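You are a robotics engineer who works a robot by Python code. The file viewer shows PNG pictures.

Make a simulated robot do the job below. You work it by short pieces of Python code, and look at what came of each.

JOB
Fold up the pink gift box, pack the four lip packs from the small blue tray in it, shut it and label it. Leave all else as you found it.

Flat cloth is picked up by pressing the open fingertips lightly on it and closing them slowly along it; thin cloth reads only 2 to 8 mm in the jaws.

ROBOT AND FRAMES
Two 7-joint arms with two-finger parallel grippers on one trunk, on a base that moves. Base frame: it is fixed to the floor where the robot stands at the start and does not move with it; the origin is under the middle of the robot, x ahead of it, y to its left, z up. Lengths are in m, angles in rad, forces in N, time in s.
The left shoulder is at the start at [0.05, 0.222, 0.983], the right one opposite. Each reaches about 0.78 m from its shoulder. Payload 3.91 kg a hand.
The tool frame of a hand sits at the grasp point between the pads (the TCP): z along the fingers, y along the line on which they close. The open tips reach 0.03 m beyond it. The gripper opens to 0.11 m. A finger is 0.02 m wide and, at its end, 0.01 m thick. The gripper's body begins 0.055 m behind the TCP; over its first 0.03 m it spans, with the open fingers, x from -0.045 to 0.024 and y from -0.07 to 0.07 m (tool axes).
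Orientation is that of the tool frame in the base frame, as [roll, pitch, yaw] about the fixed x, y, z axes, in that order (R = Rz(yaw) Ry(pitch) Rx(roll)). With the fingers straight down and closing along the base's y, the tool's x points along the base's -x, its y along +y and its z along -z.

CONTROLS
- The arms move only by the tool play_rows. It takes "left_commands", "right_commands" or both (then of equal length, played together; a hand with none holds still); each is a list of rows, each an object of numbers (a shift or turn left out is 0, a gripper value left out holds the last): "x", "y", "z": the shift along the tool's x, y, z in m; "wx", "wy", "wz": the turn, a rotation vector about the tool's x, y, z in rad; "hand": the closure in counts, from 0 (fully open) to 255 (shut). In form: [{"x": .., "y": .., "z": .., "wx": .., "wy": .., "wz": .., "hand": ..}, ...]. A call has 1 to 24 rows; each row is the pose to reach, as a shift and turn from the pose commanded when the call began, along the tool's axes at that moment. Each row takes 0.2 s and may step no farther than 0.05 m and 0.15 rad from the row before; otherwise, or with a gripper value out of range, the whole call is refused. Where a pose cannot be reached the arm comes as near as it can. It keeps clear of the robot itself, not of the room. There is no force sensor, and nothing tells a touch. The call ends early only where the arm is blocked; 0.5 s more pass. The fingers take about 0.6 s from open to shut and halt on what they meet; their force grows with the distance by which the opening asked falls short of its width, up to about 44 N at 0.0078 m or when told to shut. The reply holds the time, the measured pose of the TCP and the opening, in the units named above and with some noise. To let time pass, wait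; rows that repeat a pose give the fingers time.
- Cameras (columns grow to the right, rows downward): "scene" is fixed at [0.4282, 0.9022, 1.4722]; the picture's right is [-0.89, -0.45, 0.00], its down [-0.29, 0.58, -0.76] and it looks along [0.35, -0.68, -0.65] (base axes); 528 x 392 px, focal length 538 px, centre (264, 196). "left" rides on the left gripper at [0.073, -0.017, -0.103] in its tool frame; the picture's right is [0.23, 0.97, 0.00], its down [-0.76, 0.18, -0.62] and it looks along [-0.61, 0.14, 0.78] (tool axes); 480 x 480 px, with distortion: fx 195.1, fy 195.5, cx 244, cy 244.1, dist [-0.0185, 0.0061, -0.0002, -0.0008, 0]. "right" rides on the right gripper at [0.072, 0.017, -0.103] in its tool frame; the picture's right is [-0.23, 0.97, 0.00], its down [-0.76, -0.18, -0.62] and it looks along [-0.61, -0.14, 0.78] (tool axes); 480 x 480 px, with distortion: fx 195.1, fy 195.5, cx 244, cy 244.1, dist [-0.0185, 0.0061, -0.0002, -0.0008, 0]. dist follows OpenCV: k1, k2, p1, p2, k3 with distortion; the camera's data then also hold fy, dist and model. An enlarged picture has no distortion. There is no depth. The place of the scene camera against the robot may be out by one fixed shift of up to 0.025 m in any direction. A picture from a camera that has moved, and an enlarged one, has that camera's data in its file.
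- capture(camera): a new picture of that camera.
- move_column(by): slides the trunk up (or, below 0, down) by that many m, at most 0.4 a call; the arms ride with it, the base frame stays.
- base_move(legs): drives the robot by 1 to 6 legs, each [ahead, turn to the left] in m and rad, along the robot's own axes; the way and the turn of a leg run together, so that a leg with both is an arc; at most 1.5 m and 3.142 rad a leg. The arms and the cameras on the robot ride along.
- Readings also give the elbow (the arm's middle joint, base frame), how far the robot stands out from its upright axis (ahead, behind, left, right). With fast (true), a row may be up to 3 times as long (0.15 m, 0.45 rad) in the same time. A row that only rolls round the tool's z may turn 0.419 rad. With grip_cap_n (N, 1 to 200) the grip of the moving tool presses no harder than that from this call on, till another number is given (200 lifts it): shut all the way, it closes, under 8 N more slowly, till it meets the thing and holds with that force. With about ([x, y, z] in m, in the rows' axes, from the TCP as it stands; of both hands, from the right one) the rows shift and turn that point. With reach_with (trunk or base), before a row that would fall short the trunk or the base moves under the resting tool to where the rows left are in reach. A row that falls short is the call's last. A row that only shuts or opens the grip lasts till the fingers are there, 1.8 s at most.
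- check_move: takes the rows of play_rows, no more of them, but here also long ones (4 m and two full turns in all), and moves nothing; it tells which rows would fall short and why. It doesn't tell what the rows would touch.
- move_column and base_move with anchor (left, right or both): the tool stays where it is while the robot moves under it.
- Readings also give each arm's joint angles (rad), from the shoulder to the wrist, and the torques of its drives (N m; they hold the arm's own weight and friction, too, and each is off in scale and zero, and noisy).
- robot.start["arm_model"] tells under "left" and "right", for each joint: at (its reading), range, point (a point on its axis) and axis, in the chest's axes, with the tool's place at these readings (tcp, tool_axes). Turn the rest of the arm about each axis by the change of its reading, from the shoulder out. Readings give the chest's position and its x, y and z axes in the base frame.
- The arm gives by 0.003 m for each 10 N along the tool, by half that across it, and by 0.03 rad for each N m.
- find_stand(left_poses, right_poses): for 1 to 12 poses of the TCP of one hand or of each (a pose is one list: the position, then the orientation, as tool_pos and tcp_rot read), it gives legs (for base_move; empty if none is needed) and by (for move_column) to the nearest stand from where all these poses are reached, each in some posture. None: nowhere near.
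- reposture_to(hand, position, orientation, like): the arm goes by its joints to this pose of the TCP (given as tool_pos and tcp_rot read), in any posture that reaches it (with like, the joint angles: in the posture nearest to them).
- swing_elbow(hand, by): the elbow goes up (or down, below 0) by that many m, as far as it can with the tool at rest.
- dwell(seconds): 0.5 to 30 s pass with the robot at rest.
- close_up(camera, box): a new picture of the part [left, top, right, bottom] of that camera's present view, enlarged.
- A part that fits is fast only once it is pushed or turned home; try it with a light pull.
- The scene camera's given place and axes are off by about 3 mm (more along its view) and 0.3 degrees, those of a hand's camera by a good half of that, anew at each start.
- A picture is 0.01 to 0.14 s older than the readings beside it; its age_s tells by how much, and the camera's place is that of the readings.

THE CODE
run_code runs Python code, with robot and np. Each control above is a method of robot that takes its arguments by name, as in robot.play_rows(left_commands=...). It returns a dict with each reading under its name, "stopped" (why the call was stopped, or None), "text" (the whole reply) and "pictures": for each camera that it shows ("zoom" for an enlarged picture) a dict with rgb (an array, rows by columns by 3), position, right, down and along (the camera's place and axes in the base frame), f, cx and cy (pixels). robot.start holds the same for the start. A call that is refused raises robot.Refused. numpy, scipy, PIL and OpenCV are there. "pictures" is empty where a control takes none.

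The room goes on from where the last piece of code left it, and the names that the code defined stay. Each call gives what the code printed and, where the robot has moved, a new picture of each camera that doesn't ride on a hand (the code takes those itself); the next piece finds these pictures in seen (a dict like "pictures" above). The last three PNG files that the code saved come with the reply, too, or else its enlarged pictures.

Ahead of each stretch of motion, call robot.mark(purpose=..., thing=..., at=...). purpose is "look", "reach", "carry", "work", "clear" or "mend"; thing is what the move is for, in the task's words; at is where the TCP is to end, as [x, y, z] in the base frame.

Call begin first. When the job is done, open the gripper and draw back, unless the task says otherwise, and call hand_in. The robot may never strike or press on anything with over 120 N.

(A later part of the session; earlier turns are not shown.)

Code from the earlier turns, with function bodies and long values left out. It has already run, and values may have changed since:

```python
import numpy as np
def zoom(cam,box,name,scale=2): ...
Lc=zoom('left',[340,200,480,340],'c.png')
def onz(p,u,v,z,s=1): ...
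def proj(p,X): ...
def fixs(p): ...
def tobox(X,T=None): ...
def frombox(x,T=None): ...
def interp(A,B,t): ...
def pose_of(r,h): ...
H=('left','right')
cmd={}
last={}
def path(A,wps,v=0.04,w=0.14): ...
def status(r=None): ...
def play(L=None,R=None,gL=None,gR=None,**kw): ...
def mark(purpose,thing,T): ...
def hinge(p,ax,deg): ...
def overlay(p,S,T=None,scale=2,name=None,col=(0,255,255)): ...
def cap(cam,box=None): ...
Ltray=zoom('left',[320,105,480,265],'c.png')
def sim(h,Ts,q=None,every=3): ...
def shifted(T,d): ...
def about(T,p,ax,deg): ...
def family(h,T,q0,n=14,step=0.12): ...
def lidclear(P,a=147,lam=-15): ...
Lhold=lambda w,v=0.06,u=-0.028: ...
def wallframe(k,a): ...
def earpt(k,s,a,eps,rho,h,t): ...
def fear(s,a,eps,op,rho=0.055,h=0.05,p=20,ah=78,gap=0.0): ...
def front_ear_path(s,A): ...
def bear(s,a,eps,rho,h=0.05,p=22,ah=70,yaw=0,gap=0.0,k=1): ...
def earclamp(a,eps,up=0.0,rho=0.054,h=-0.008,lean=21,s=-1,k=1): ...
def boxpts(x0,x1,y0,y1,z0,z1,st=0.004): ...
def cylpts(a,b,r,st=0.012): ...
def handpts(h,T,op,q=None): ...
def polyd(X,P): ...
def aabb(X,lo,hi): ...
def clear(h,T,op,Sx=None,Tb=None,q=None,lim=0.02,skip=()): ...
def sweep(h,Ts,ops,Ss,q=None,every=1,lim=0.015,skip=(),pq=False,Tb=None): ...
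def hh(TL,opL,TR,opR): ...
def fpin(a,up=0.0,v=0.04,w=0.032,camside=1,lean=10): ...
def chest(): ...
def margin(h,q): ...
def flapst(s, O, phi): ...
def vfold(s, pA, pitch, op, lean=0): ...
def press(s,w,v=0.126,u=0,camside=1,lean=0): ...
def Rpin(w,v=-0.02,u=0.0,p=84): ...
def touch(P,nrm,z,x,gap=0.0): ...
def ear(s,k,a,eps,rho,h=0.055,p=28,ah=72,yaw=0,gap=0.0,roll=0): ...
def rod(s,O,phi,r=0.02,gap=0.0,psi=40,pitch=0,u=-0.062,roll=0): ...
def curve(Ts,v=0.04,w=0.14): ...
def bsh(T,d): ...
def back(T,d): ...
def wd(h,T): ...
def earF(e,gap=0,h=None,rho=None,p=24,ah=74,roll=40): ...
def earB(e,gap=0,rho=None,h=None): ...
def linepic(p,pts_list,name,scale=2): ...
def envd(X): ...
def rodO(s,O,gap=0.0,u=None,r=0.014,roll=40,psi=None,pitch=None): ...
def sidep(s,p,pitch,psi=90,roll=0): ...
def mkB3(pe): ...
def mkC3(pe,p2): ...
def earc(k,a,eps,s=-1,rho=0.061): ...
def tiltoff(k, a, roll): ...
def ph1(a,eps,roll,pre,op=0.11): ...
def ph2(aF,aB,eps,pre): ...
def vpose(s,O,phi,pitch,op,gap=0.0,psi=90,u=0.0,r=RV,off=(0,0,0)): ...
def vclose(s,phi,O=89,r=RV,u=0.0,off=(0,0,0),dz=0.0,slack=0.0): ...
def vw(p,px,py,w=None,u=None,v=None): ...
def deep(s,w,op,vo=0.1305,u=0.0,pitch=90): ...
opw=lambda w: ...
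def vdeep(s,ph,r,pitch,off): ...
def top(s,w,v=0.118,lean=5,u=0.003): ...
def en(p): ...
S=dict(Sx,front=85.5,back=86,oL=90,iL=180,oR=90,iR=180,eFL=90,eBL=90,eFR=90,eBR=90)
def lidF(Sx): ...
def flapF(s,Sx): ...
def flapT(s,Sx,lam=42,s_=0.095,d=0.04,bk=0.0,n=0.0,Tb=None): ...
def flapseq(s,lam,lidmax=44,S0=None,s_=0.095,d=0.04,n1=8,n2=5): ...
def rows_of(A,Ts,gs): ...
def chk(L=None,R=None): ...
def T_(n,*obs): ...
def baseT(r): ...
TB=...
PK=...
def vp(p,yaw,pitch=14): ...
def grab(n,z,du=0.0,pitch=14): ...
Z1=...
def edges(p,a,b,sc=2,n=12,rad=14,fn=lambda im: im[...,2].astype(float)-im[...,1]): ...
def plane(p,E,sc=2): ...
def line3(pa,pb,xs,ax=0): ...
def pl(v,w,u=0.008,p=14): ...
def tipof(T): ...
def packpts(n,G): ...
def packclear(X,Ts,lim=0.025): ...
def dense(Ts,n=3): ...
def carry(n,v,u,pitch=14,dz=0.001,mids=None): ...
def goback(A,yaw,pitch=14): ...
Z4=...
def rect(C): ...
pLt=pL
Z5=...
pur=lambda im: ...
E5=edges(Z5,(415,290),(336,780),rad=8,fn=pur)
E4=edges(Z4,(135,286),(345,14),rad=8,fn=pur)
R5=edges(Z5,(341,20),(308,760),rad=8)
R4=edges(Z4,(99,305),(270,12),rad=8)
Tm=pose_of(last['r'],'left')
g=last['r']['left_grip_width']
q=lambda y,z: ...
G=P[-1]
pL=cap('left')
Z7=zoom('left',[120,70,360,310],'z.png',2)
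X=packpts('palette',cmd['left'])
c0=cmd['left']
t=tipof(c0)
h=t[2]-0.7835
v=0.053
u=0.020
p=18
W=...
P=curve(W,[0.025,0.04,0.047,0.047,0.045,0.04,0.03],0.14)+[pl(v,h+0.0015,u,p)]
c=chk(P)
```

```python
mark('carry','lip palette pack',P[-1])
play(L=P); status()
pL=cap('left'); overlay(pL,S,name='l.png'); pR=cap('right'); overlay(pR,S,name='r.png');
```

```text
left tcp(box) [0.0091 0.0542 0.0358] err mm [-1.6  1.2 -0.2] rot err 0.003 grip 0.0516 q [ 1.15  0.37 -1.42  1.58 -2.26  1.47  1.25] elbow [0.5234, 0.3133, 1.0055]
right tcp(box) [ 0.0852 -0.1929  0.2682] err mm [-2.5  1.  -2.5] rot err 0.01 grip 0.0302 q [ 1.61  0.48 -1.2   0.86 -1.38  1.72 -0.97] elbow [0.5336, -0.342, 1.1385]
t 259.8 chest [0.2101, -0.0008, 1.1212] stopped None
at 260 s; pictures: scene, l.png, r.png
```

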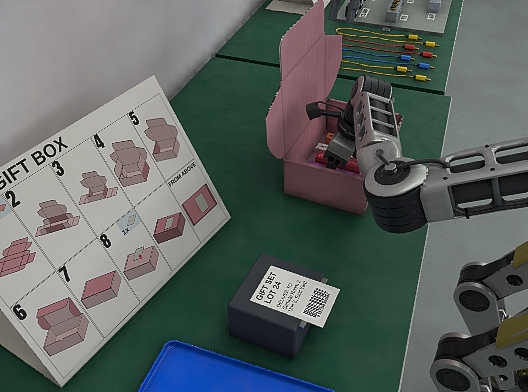

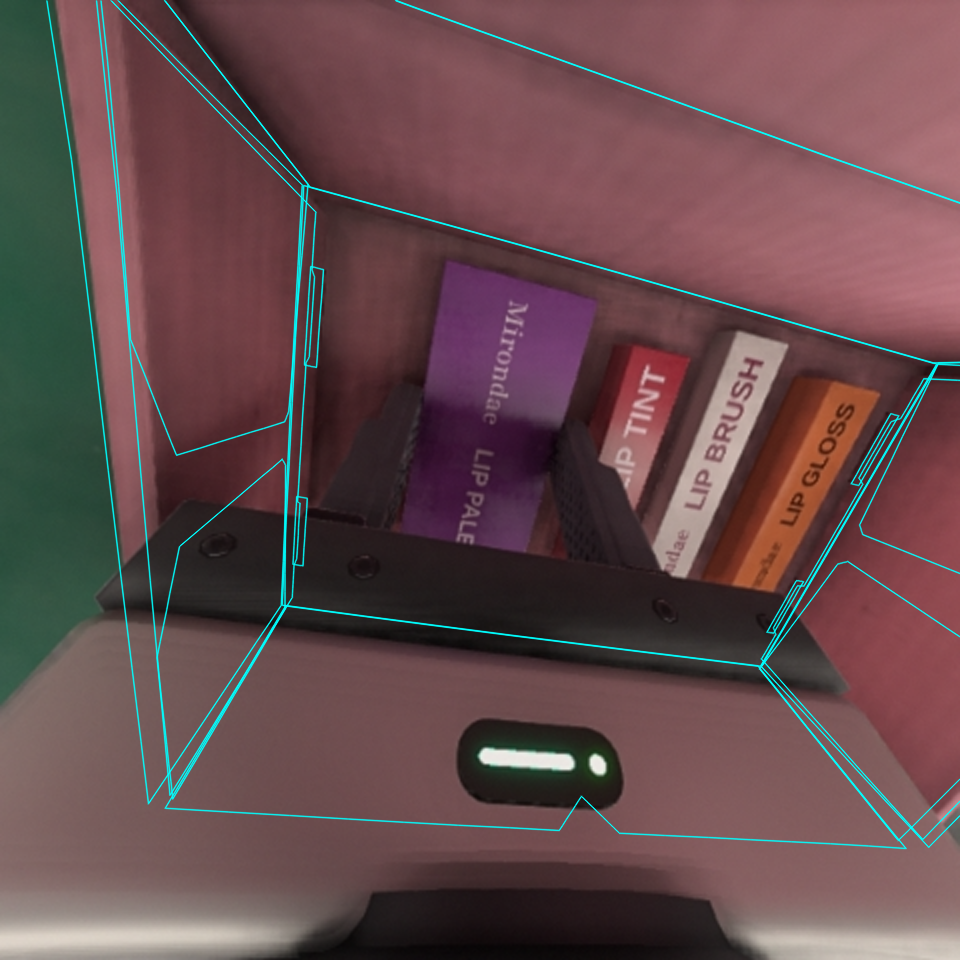

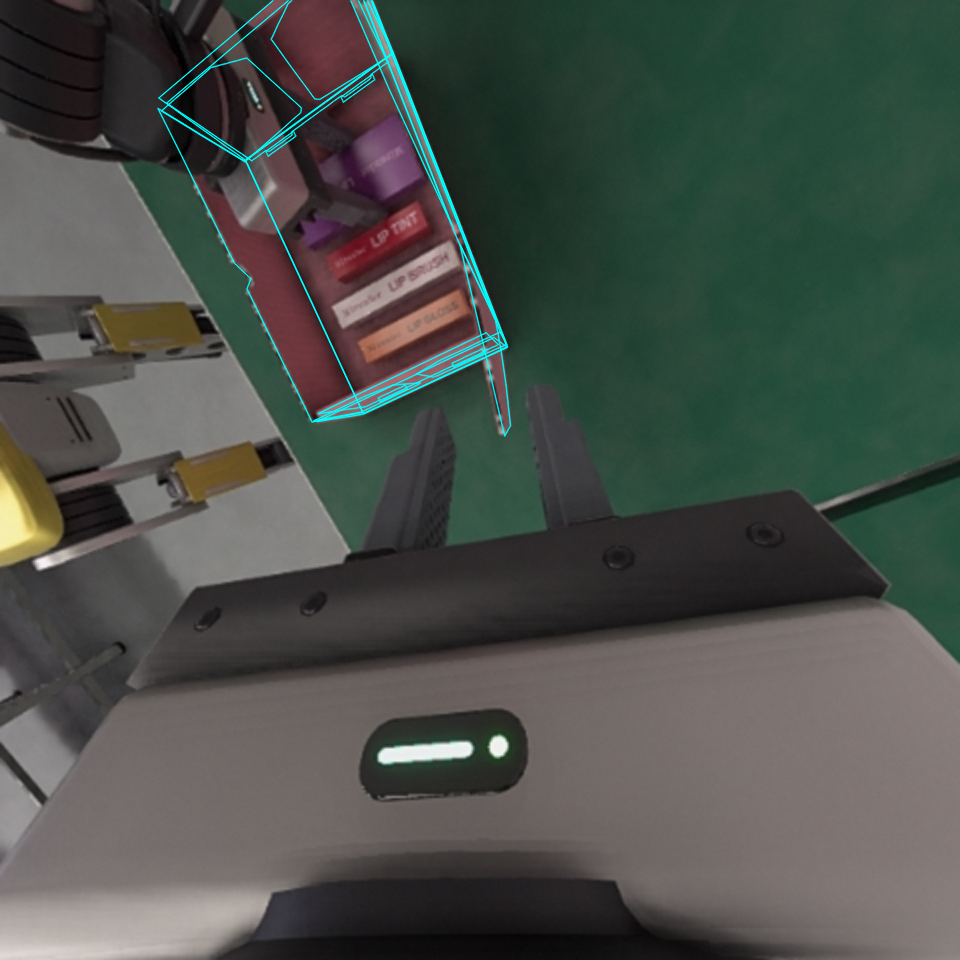

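```python
LAM,SS,DD=26,0.112,0.04
A=flapT(1,S,LAM,SS,DD,bk=0.055)
c0=cmd['left']; u,v,w=tobox(tipof(c0))
def at(T,p): return shifted(T,frombox(p)-tipof(T))
W=[c0,pl(v,w+0.03,u-0.001,18),at(interp(c0,A,0.08),[0.008,v+0.008,0.10]),at(interp(c0,A,0.5),[0.02,0.125,0.20]),at(interp(c0,A,0.85),[0.062,0.172,0.243]),A]
P=[c0]+curve(W,[0.03,0.042,0.045,0.04,0.03],0.14)
qe=sweep('left',P,0.058,S,lim=0.03); print(chk(P)); print('hh',min(hh(T,0.03,cmd['right'],0.03) for T in P))
TsL,SsL=flapseq(1,LAM,46,s_=SS); TsR,SsR=flapseq(-1,LAM,46,s_=SS)
print('L',chk(P[2::3]+TsL,None)); print('R',chk(None,TsR))
for h,Ts,q in (('left',TsL,qe),('right',TsR,None)): sim(h,path(Ts[0],Ts[1:]),q,every=6)
```

```text
left 14 rows; q min [ 1.18  0.37 -1.47  0.87 -2.23  1.44 -1.06] max [ 1.67  0.78 -1.28  1.8  -1.23  1.69  1.29] end [ 1.67  0.54 -1.36  0.87 -1.23  1.69 -1.06]
    {'body:eBL': (np.float64(25.0), 0), 'body:eFL': (np.float64(11.6), 0), 'body:iL': (np.float64(8.0), 0), 'body:oL': (np.float64(13.5), 0), 'cam:dL': (np.float64(25.6), 0), 'cam:lid': (np.float64(13.1), 0), 'cam:tuck': (np.float64(19.8), 5), 'f+:floor': (np.float64(4.4), 0), 'f+:table': (np.float64(6.4), 0), 'f-:dL': (np.float64(24.0), 10), 'f-:eBL': (np.float64(23.0), 0), 'f-:eFL': (np.float64(23.0), 0), 'f-:floor': (np.float64(4.4), 0), 'f-:iL': (np.float64(20.0), 0), 'f-:oL': (np.float64(25.5), 0), 'f-:table': (np.float64(6.4), 0)}
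every row is in reach
hh 0.18660382051894353
L every row is in reach
R every row is in reach
left 0 [ 1.64  0.55 -1.4   0.92 -1.22  1.62 -1.04] [0. 0.] elbow [0.52 0.36 1.14]
left 6 [ 1.66  0.73 -1.52  1.41 -1.34  1.31 -0.3 ] [0. 0.] elbow [0.5  0.4  1.14]
left 12 [ 1.76  0.7  -1.64  1.66 -1.61  1.28  0.61] [0. 0.] elbow [0.5  0.4  1.17]
left 18 [ 1.83  0.57 -1.73  1.76 -1.81  1.4   1.35] [0. 0.] elbow [0.51 0.36 1.18]
left 24 [ 1.78  0.6  -1.97  2.25 -2.55  1.5   1.96] [0. 0.] elbow [0.51 0.37 1.17]
left 29 [ 1.82  0.34 -2.24  2.49 -2.77  1.89  2.41] [0. 0.] elbow [0.54 0.31 1.18]
right 0 [ 1.59  0.48 -1.24  0.88 -1.36  1.66 -0.97] [0. 0.] elbow [ 0.53 -0.34  1.13]
right 6 [ 1.57  0.65 -1.38  1.33 -1.44  1.38 -0.29] [0. 0.] elbow [ 0.51 -0.39  1.13]
right 12 [ 1.64  0.64 -1.47  1.57 -1.68  1.36  0.51] [0. 0.] elbow [ 0.51 -0.39  1.14]
right 18 [ 1.71  0.56 -1.59  1.71 -1.87  1.43  1.19] [0. 0.] elbow [ 0.52 -0.37  1.16]
right 24 [ 1.67  0.69 -1.86  2.23 -2.62  1.41  1.77] [0. 0.] elbow [ 0.5  -0.4   1.14]
right 26 [ 1.73  0.61 -2.11  2.3  -2.85  1.47  2.04] [0.007 0.038] elbow [ 0.51 -0.38  1.15]
right 27 [ 1.94  0.37 -2.45  2.3  -2.85  1.49  2.43] [0.013 0.067] elbow [ 0.53 -0.32  1.21]
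right 28 [ 2.    0.32 -2.47  2.41 -2.85  1.57  2.5 ] [0.004 0.023] elbow [ 0.53 -0.31  1.22]
right 29 [ 1.98  0.35 -2.42  2.5  -2.85  1.68  2.48] [0.001 0.006] elbow [ 0.53 -0.31  1.22]
at 260 s; pictures: scene
```

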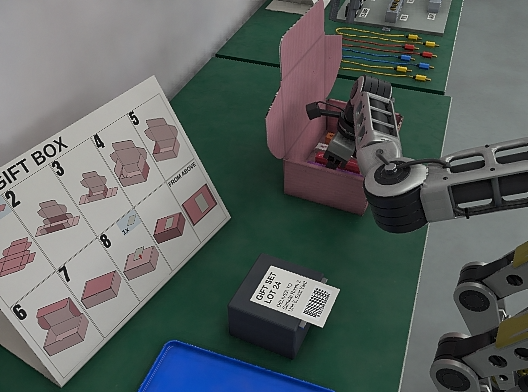

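```python
mark('reach','left lid flap of the pink gift box',A)
play(L=P,gL={0:0.058,6:0.03}); status()
pL=cap('left'); overlay(pL,S,name='l.png'); pR=cap('right'); overlay(pR,S,name='r.png'); pS=cap('scene'); overlay(pS,S,name='s.png');
```

```text
left tcp(box) [0.0985 0.1952 0.27  ] err mm [-1.7 -0.   0.1] rot err 0.008 grip 0.0314 q [ 1.55  0.5  -1.05  0.88 -1.46  1.8  -1.03] elbow [0.5322, 0.3503, 1.1239]
right tcp(box) [ 0.0852 -0.1928  0.2682] err mm [-2.5  1.1 -2.5] rot err 0.01 grip 0.0302 q [ 1.61  0.48 -1.2   0.86 -1.39  1.72 -0.97] elbow [0.5336, -0.342, 1.1385]
t 263.1 chest [0.21, -0.0007, 1.1212] stopped None
at 263 s; pictures: scene, l.png, r.png, s.png
```

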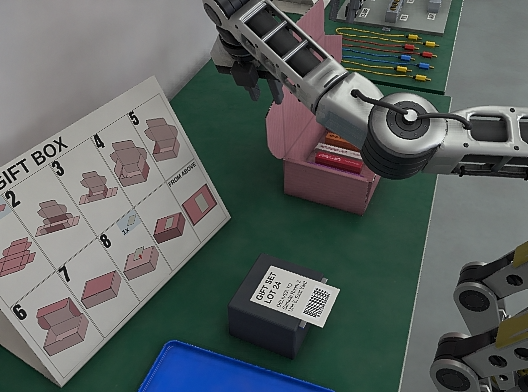

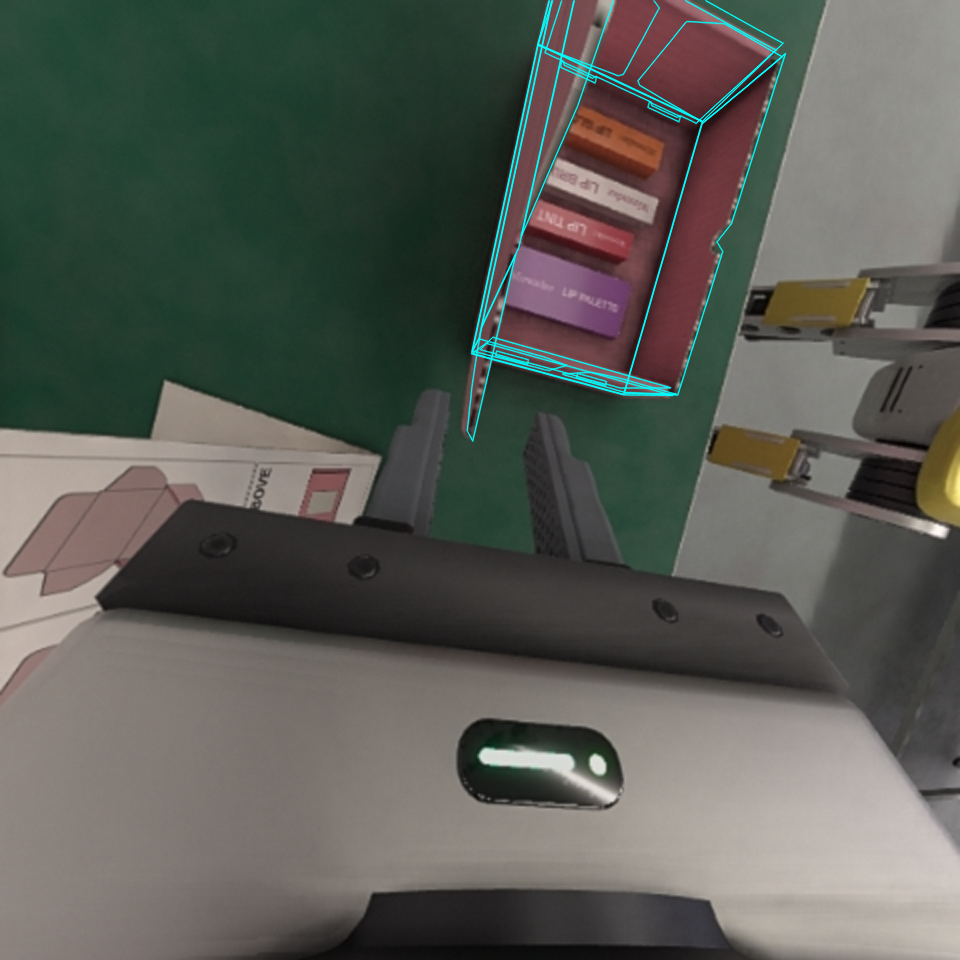

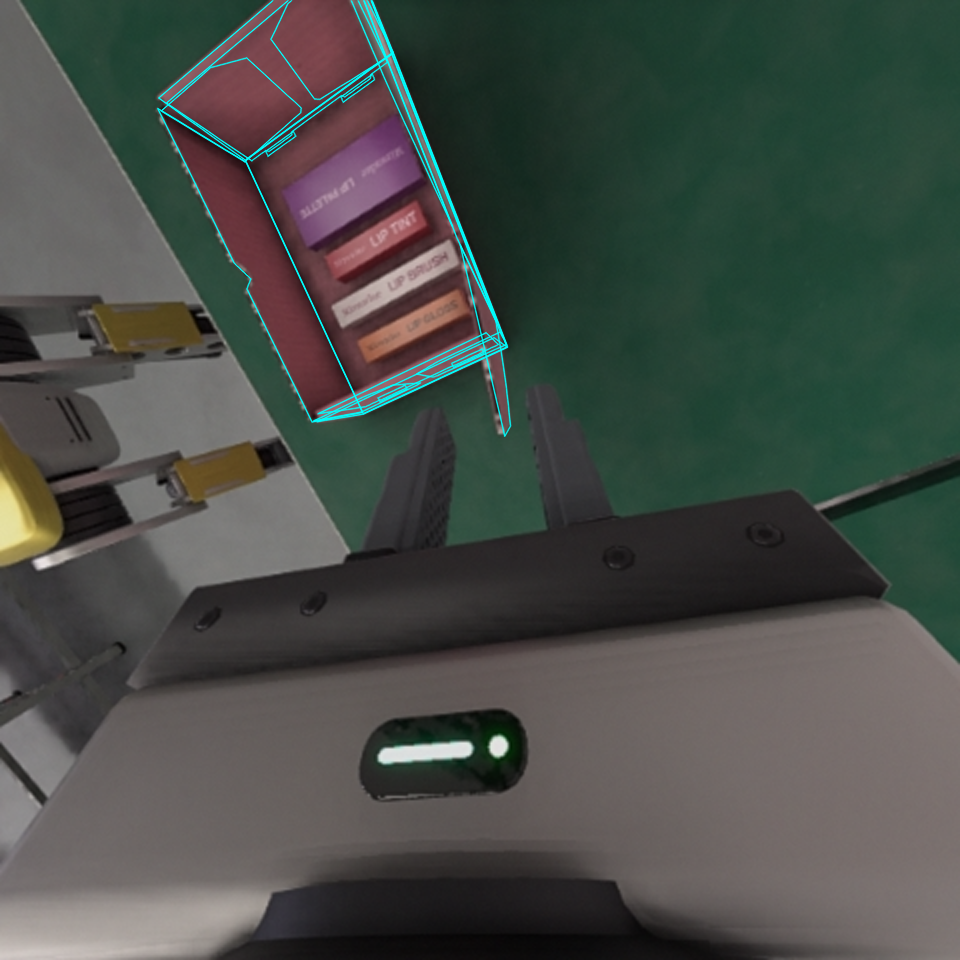

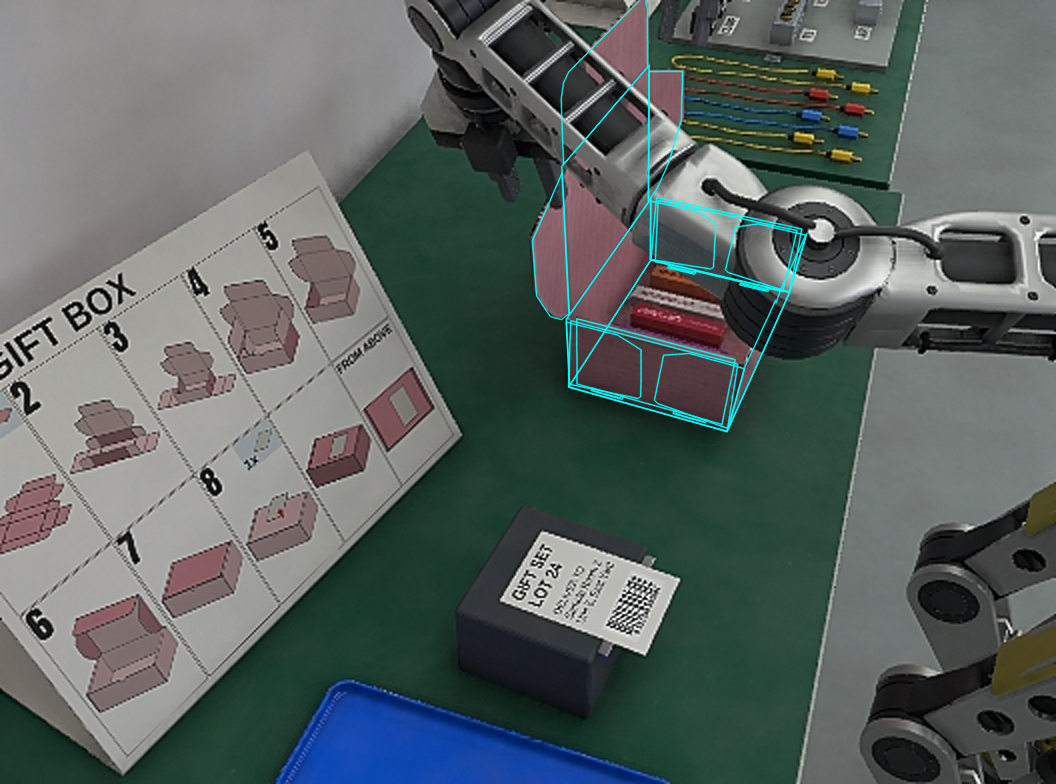

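```python
nL,nR=-0.002,-0.001   # small offsets along the flap's normal seen in the pictures
GL=flapT(1,S,LAM,SS,DD,n=nL); GR=flapT(-1,S,LAM,SS,DD,n=nR)
PL=[interp(cmd['left'],GL,t) for t in (0.45,0.85,1)]+[GL]; PR=[interp(cmd['right'],GR,t) for t in (0.45,0.85,1)]+[GR]
mark('reach','lid flaps of the pink gift box',GL)
play(L=PL,R=PR,gL={3:0.0},gR={3:0.0},grip_cap_n=14); status()
pL=cap('left'); overlay(pL,S,name='l.png'); pR=cap('right'); overlay(pR,S,name='r.png'); pS=cap('scene'); overlay(pS,S,name='s.png');
```

```text
left tcp(box) [0.0981 0.1709 0.2194] err mm [-1.2 -0.3 -1. ] rot err 0.004 grip 0.0022 q [ 1.45  0.5  -1.07  0.97 -1.48  1.7  -1.  ] elbow [0.5285, 0.3465, 1.0959]
right tcp(box) [ 0.0867 -0.1701  0.2178] err mm [-3.   0.3 -3.2] rot err 0.005 grip 0.0027 q [ 1.51  0.48 -1.22  0.94 -1.41  1.61 -0.94] elbow [0.5315, -0.3436, 1.1116]
t 266.6 chest [0.21, -0.0008, 1.1212] stopped None
at 267 s; pictures: scene, l.png, r.png, s.png
```

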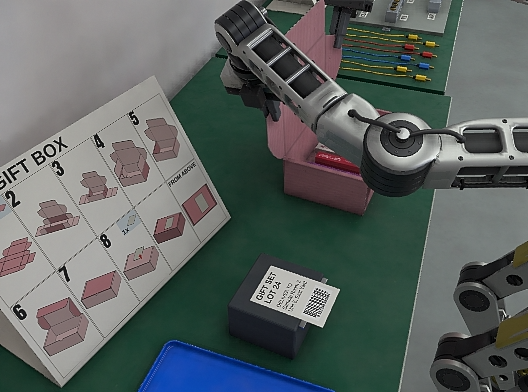

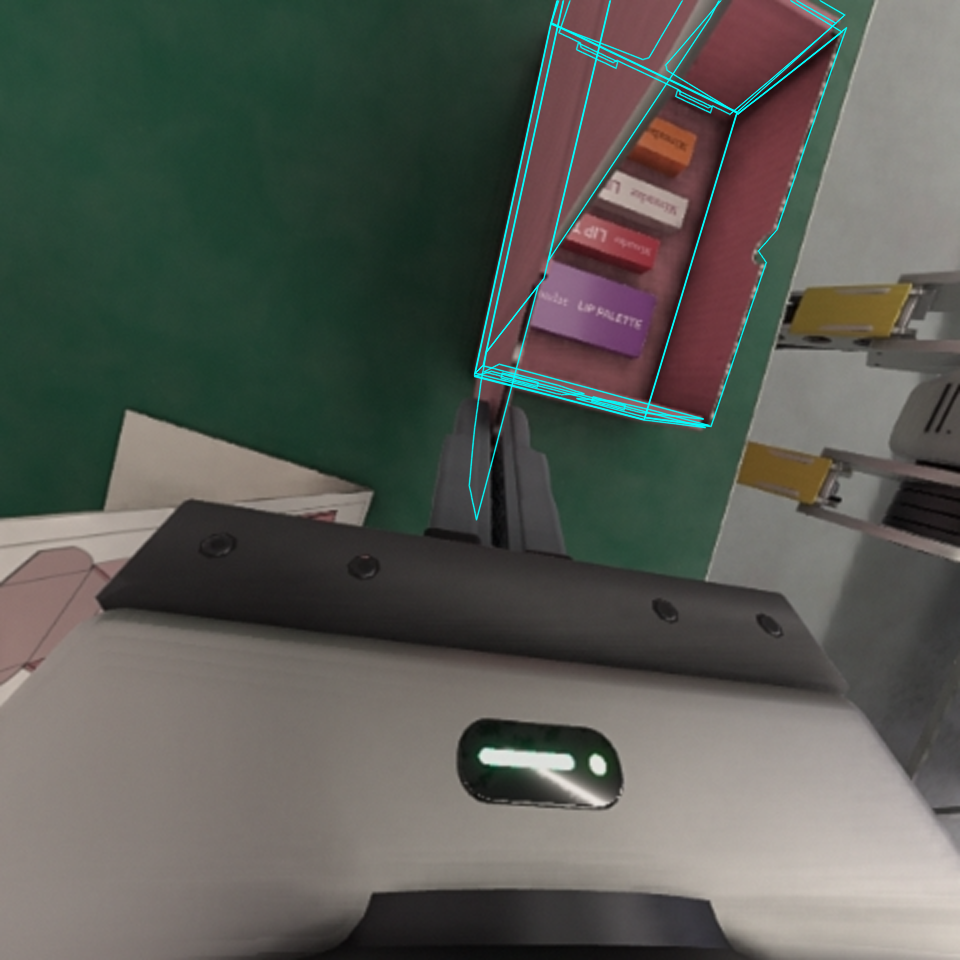

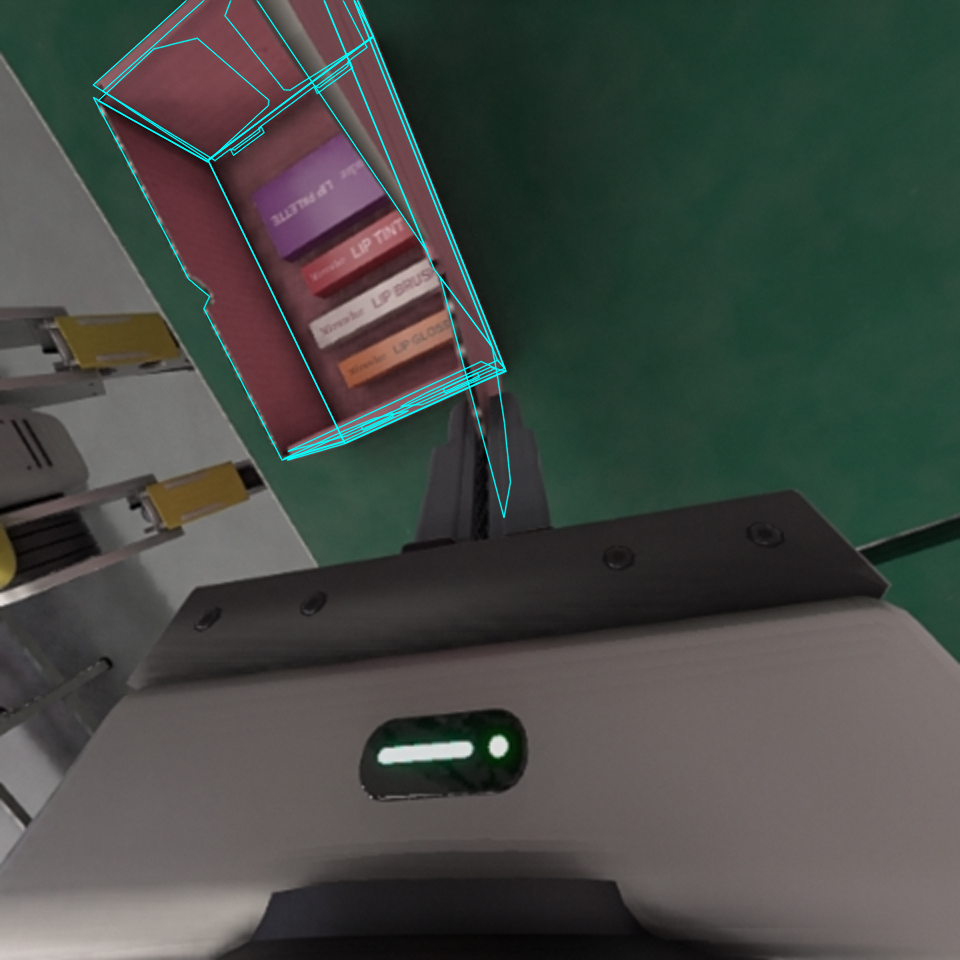

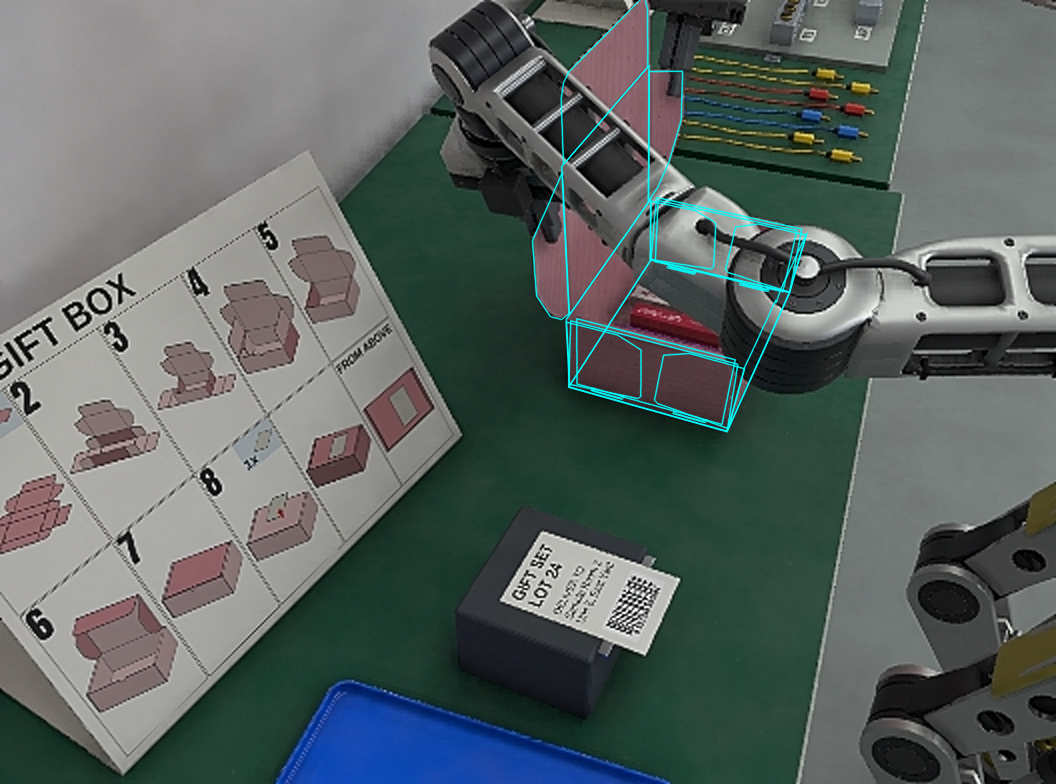

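```python
S0=dict(S); offL=GL[:3,3]-flapT(1,S0,LAM,SS,DD)[:3,3]; offR=GR[:3,3]-flapT(-1,S0,LAM,SS,DD)[:3,3]
def both(Sx): return shifted(flapT(1,Sx,LAM,SS,DD),offL),shifted(flapT(-1,Sx,LAM,SS,DD),offR)
def ease(n,k=2):
    v=np.minimum(np.minimum(np.arange(1,n+1),np.arange(n,0,-1))/k,1.0); return np.cumsum(v)/v.sum()
Ss=[]
for t in ease(15):
    Sx=dict(S0); Sx['dL']=S0['dL']+(94-S0['dL'])*t; Sx['dR']=S0['dR']+(94-S0['dR'])*t; Ss.append(Sx)
PL,PR=map(list,zip(*[both(Sx) for Sx in Ss]))
c=chk(PL,PR); print(c,hh(PL[-1],0.003,PR[-1],0.003))
if 'every row' in c:
    mark('work','lid flaps of the pink gift box',PL[-1])
    play(L=PL,R=PR); S=dict(Ss[-1]); status()
    for h in H: print(last['r'][h+'_joint torques'])
    pL=cap('left'); overlay(pL,S,name='l.png'); pR=cap('right'); overlay(pR,S,name='r.png'); pS=cap('scene'); overlay(pS,S,name='s.png')
```

```text
every row is in reach 0.09417998080413742
left tcp(box) [0.0467 0.1137 0.2245] err mm [-1.  -0.6  0.5] rot err 0.006 grip 0.0022 q [ 1.49  0.5  -1.25  1.64 -2.    1.72  1.16] elbow [0.5327, 0.3456, 1.1019]
right tcp(box) [ 0.0451 -0.1122  0.2217] err mm [-1.6  2.3 -2.4] rot err 0.004 grip 0.0027 q [ 1.58  0.5  -1.38  1.58 -1.91  1.6   1.06] elbow [0.5322, -0.3473, 1.1219]
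t 270.1 chest [0.2101, 0.0001, 1.12] stopped None
[10.89, -1.12, 7.91, 1.7, -0.22, -0.48, 0.01]
[17.98, 0.05, 5.05, 1.26, -0.32, -0.33, -0.01]
at 270 s; pictures: scene, l.png, r.png, s.png
```

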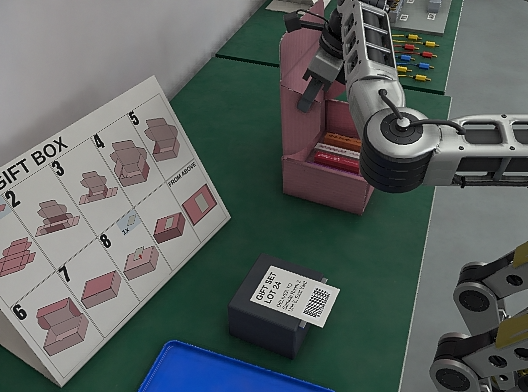

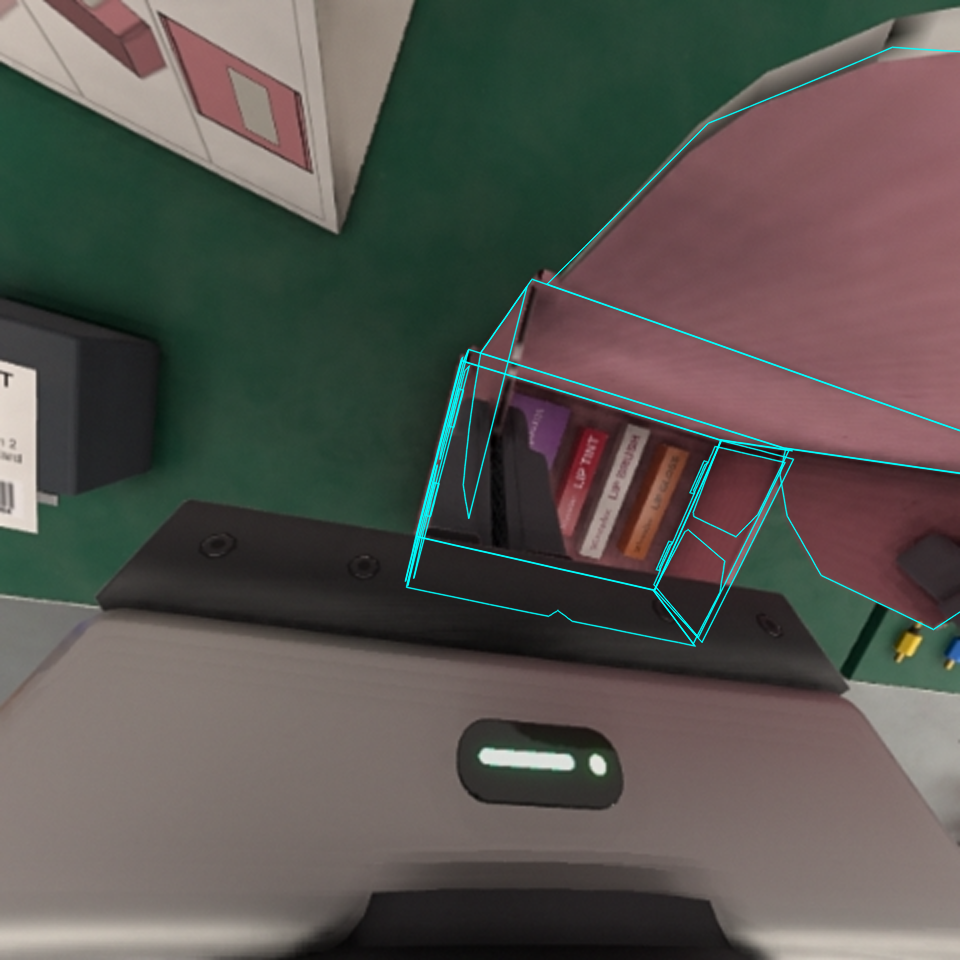

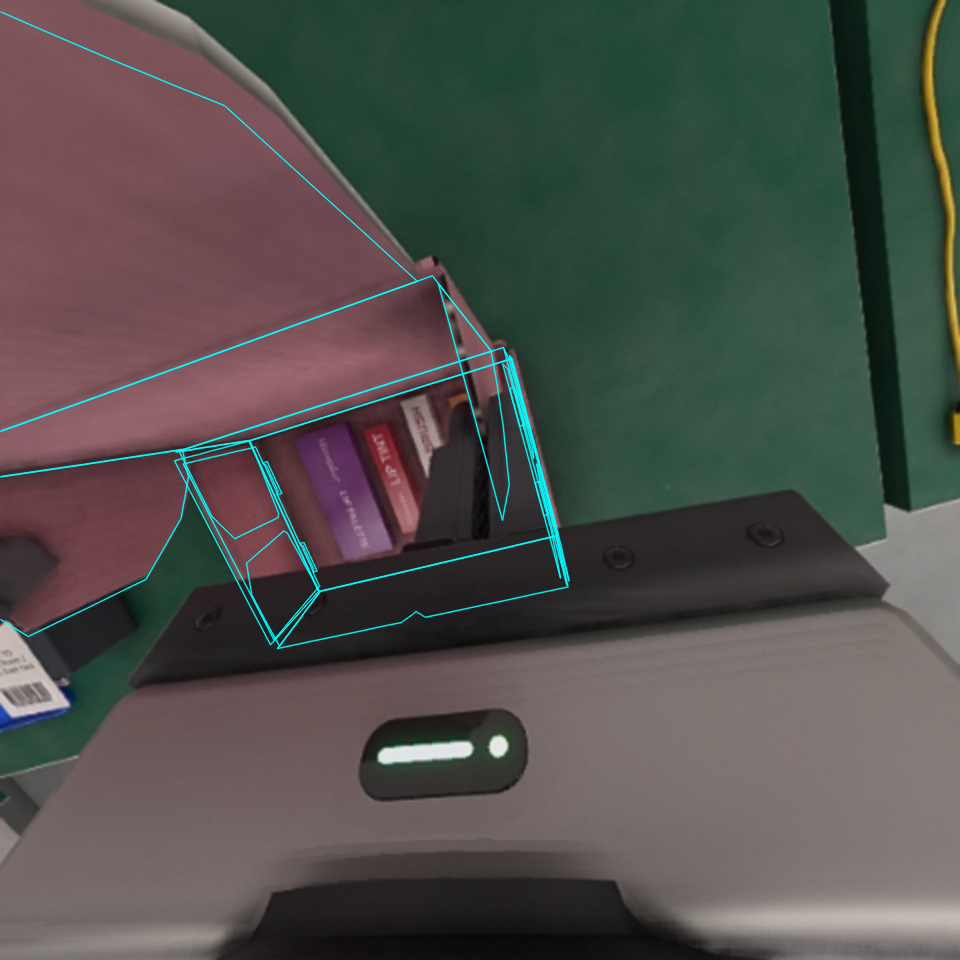

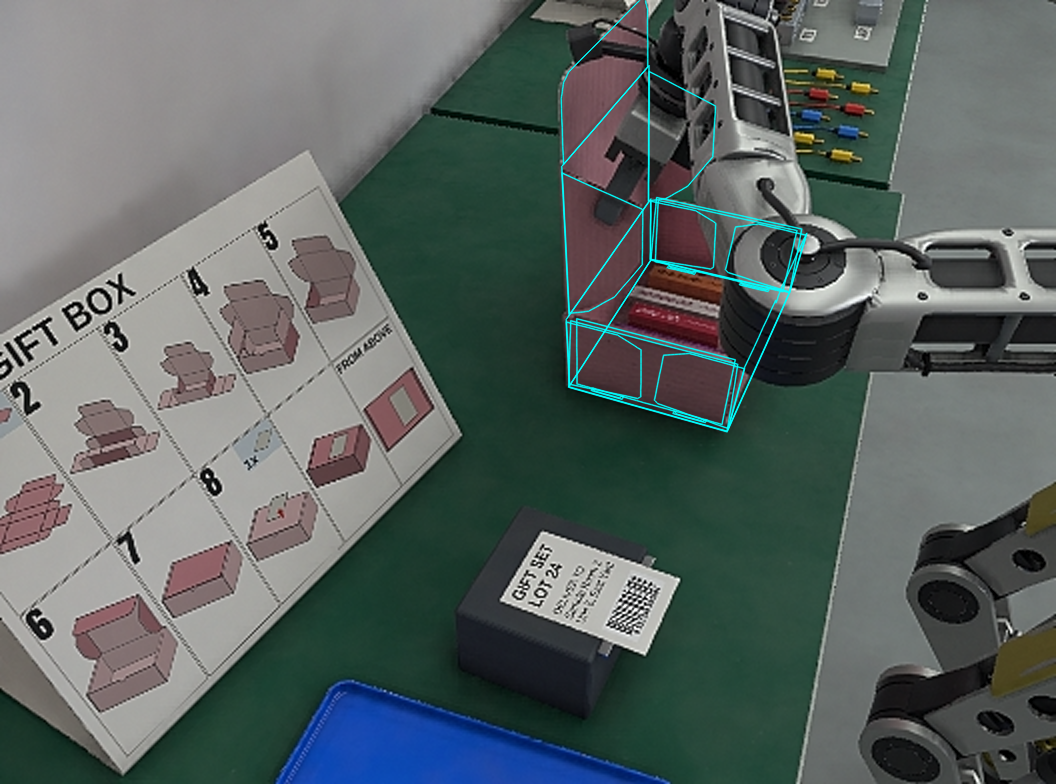

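```python
Za=zoom('left',[205,125,295,215],'a.png',2); Zb=zoom('right',[195,120,285,210],'b.png',2); Zc=fixs(zoom('scene',[265,130,395,226],'c.png',2))
overlay(Zc,S,name='c.png');
```

```text
at 270 s; pictures: a.png, b.png, c.png
```

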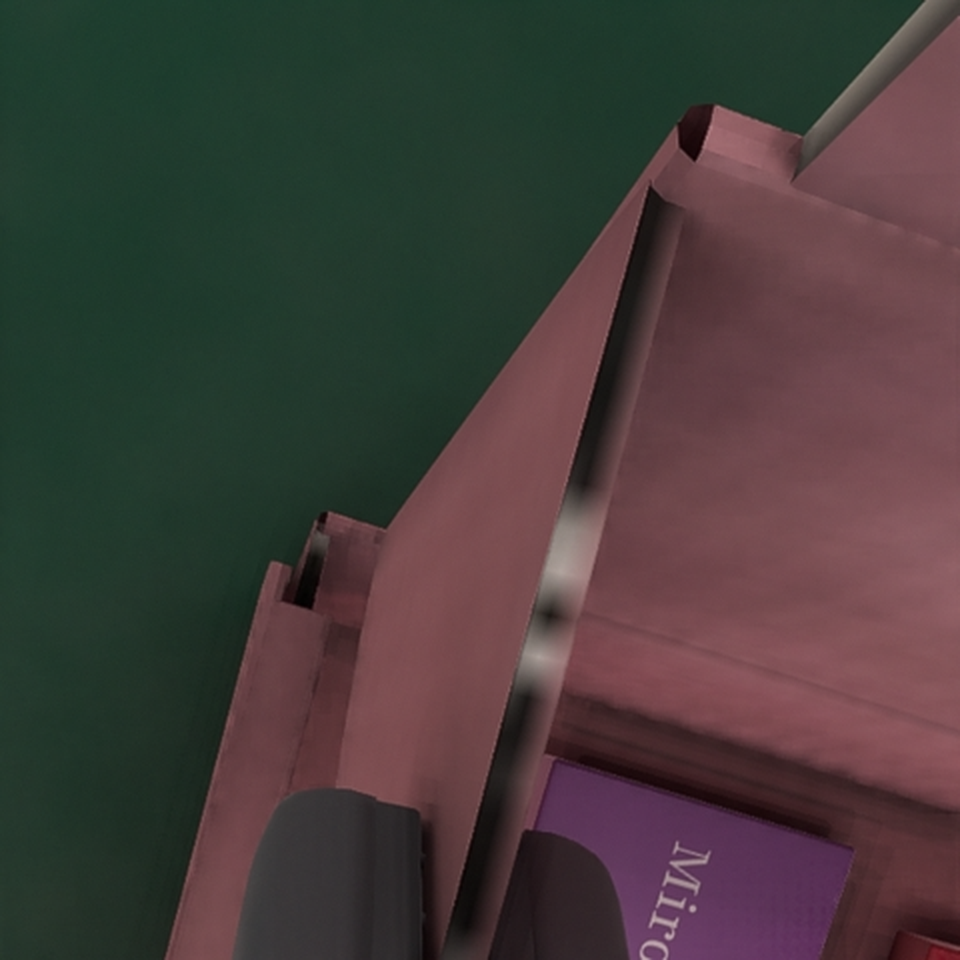

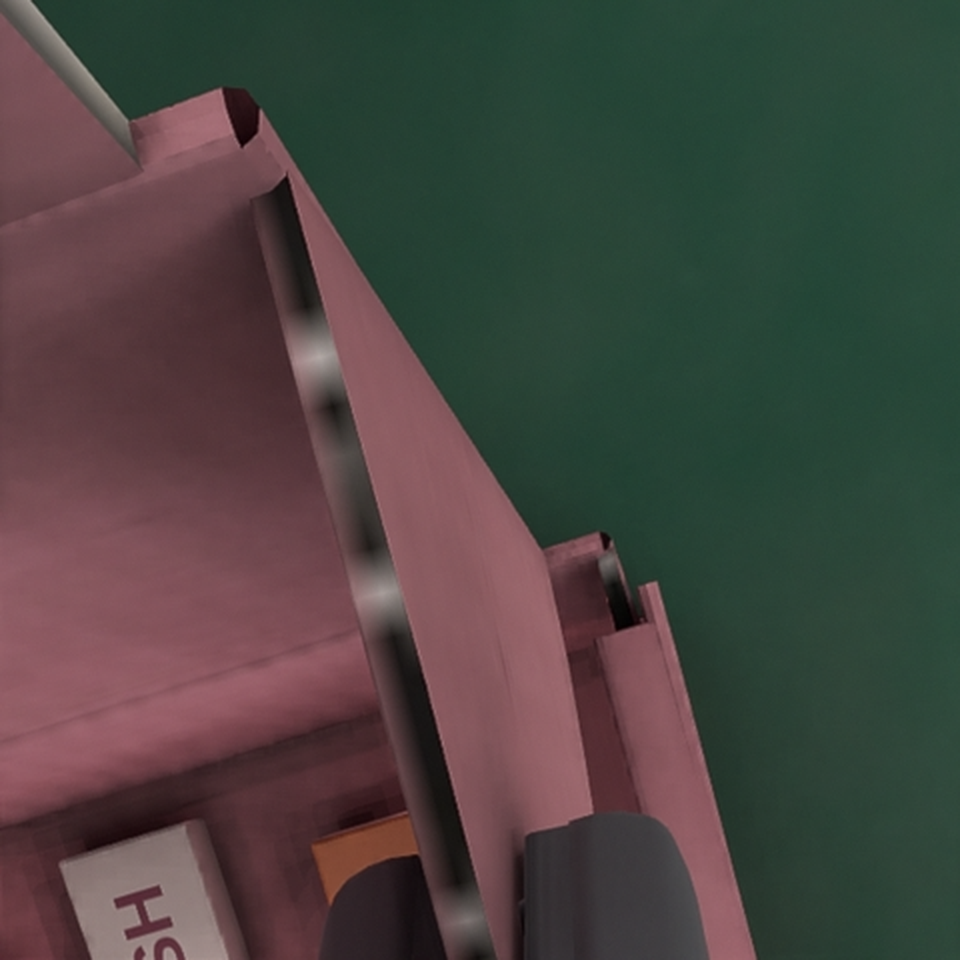

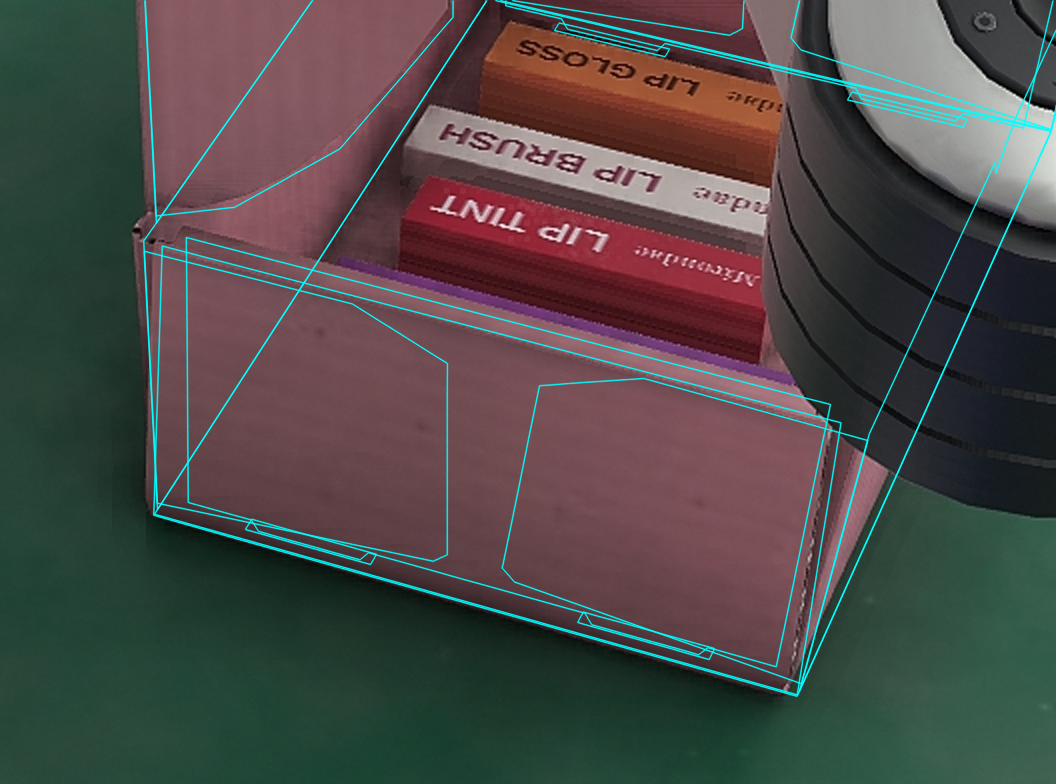

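```python
TB=bsh(TB,[0.002,0,0])
hp=(hinge([.083,0,0],[0,-1,0],S['back'])@np.array([.165,0,0,1]))[:3]; print(hp)
c0L,c0R=cmd['left'],cmd['right']
an=47*ease(9)
PL=[about(c0L,hp,[0,-1,0],a) for a in an]; PR=[about(c0R,hp,[0,-1,0],a) for a in an]
Ss=[dict(S,lid=S['lid']+a) for a in an]
sweep('left',PL,0.003,Ss,skip=('dL',),lim=0.02); sweep('right',PR,0.003,Ss,skip=('dR',),lim=0.02)
c=chk(PL,PR); print(c)
if 'every row' in c:
    mark('work','lid of the pink gift box',PL[-1])
    play(L=PL,R=PR); S=dict(Ss[-1]); status()
    for h in H: print(last['r'][h+'_joint torques'])
    pL=cap('left'); overlay(pL,S,name='l.png'); pR=cap('right'); overlay(pR,S,name='r.png'); Zc=fixs(zoom('scene',[245,60,445,226],'s.png',2)); overlay(Zc,S,name='s.png')
```

```text
[0.0887 0.     0.0818]
left 9 rows; q min [ 1.52  0.37 -2.33  1.71 -2.85  1.55  1.22] max [ 1.83  0.65 -1.31  2.3  -2.01  1.68  2.39] end [ 1.83  0.37 -2.33  2.3  -2.85  1.68  2.39]
    {}
  ik 7 [0.015 0.081] [ 1.81  0.53 -2.26  2.3  -2.85  1.49  2.2 ]
  ik 8 [0.011 0.06 ] [ 1.99  0.29 -2.52  2.3  -2.85  1.49  2.53]
right 9 rows; q min [ 1.55  0.29 -2.52  1.66 -2.85  1.43  1.11] max [ 1.99  0.71 -1.41  2.3  -1.93  1.55  2.53] end [ 1.99  0.29 -2.52  2.3  -2.85  1.49  2.53]
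    {}
every row is in reach
left tcp(box) [-0.0461  0.1143  0.1469] err mm [-1.4 -0.1 -0.5] rot err 0.005 grip 0.0022 q [ 1.82  0.35 -2.34  2.3  -2.86  1.68  2.41] elbow [0.5394, 0.314, 1.182]
right tcp(box) [-0.0488 -0.1117  0.1444] err mm [-3.4  2.8 -2.3] rot err 0.013 grip 0.0027 q [ 2.01  0.22 -2.56  2.29 -2.87  1.49  2.61] elbow [0.5315, -0.2739, 1.2312]
t 272.7 chest [0.2095, 0.0, 1.1233] stopped None
[8.81, -0.73, 5.33, 0.51, -1.21, 0.6, 0.06]
[13.31, -0.59, 3.01, 0.31, -0.56, 0.25, -0.01]
at 273 s; pictures: scene, l.png, r.png, s.png
```

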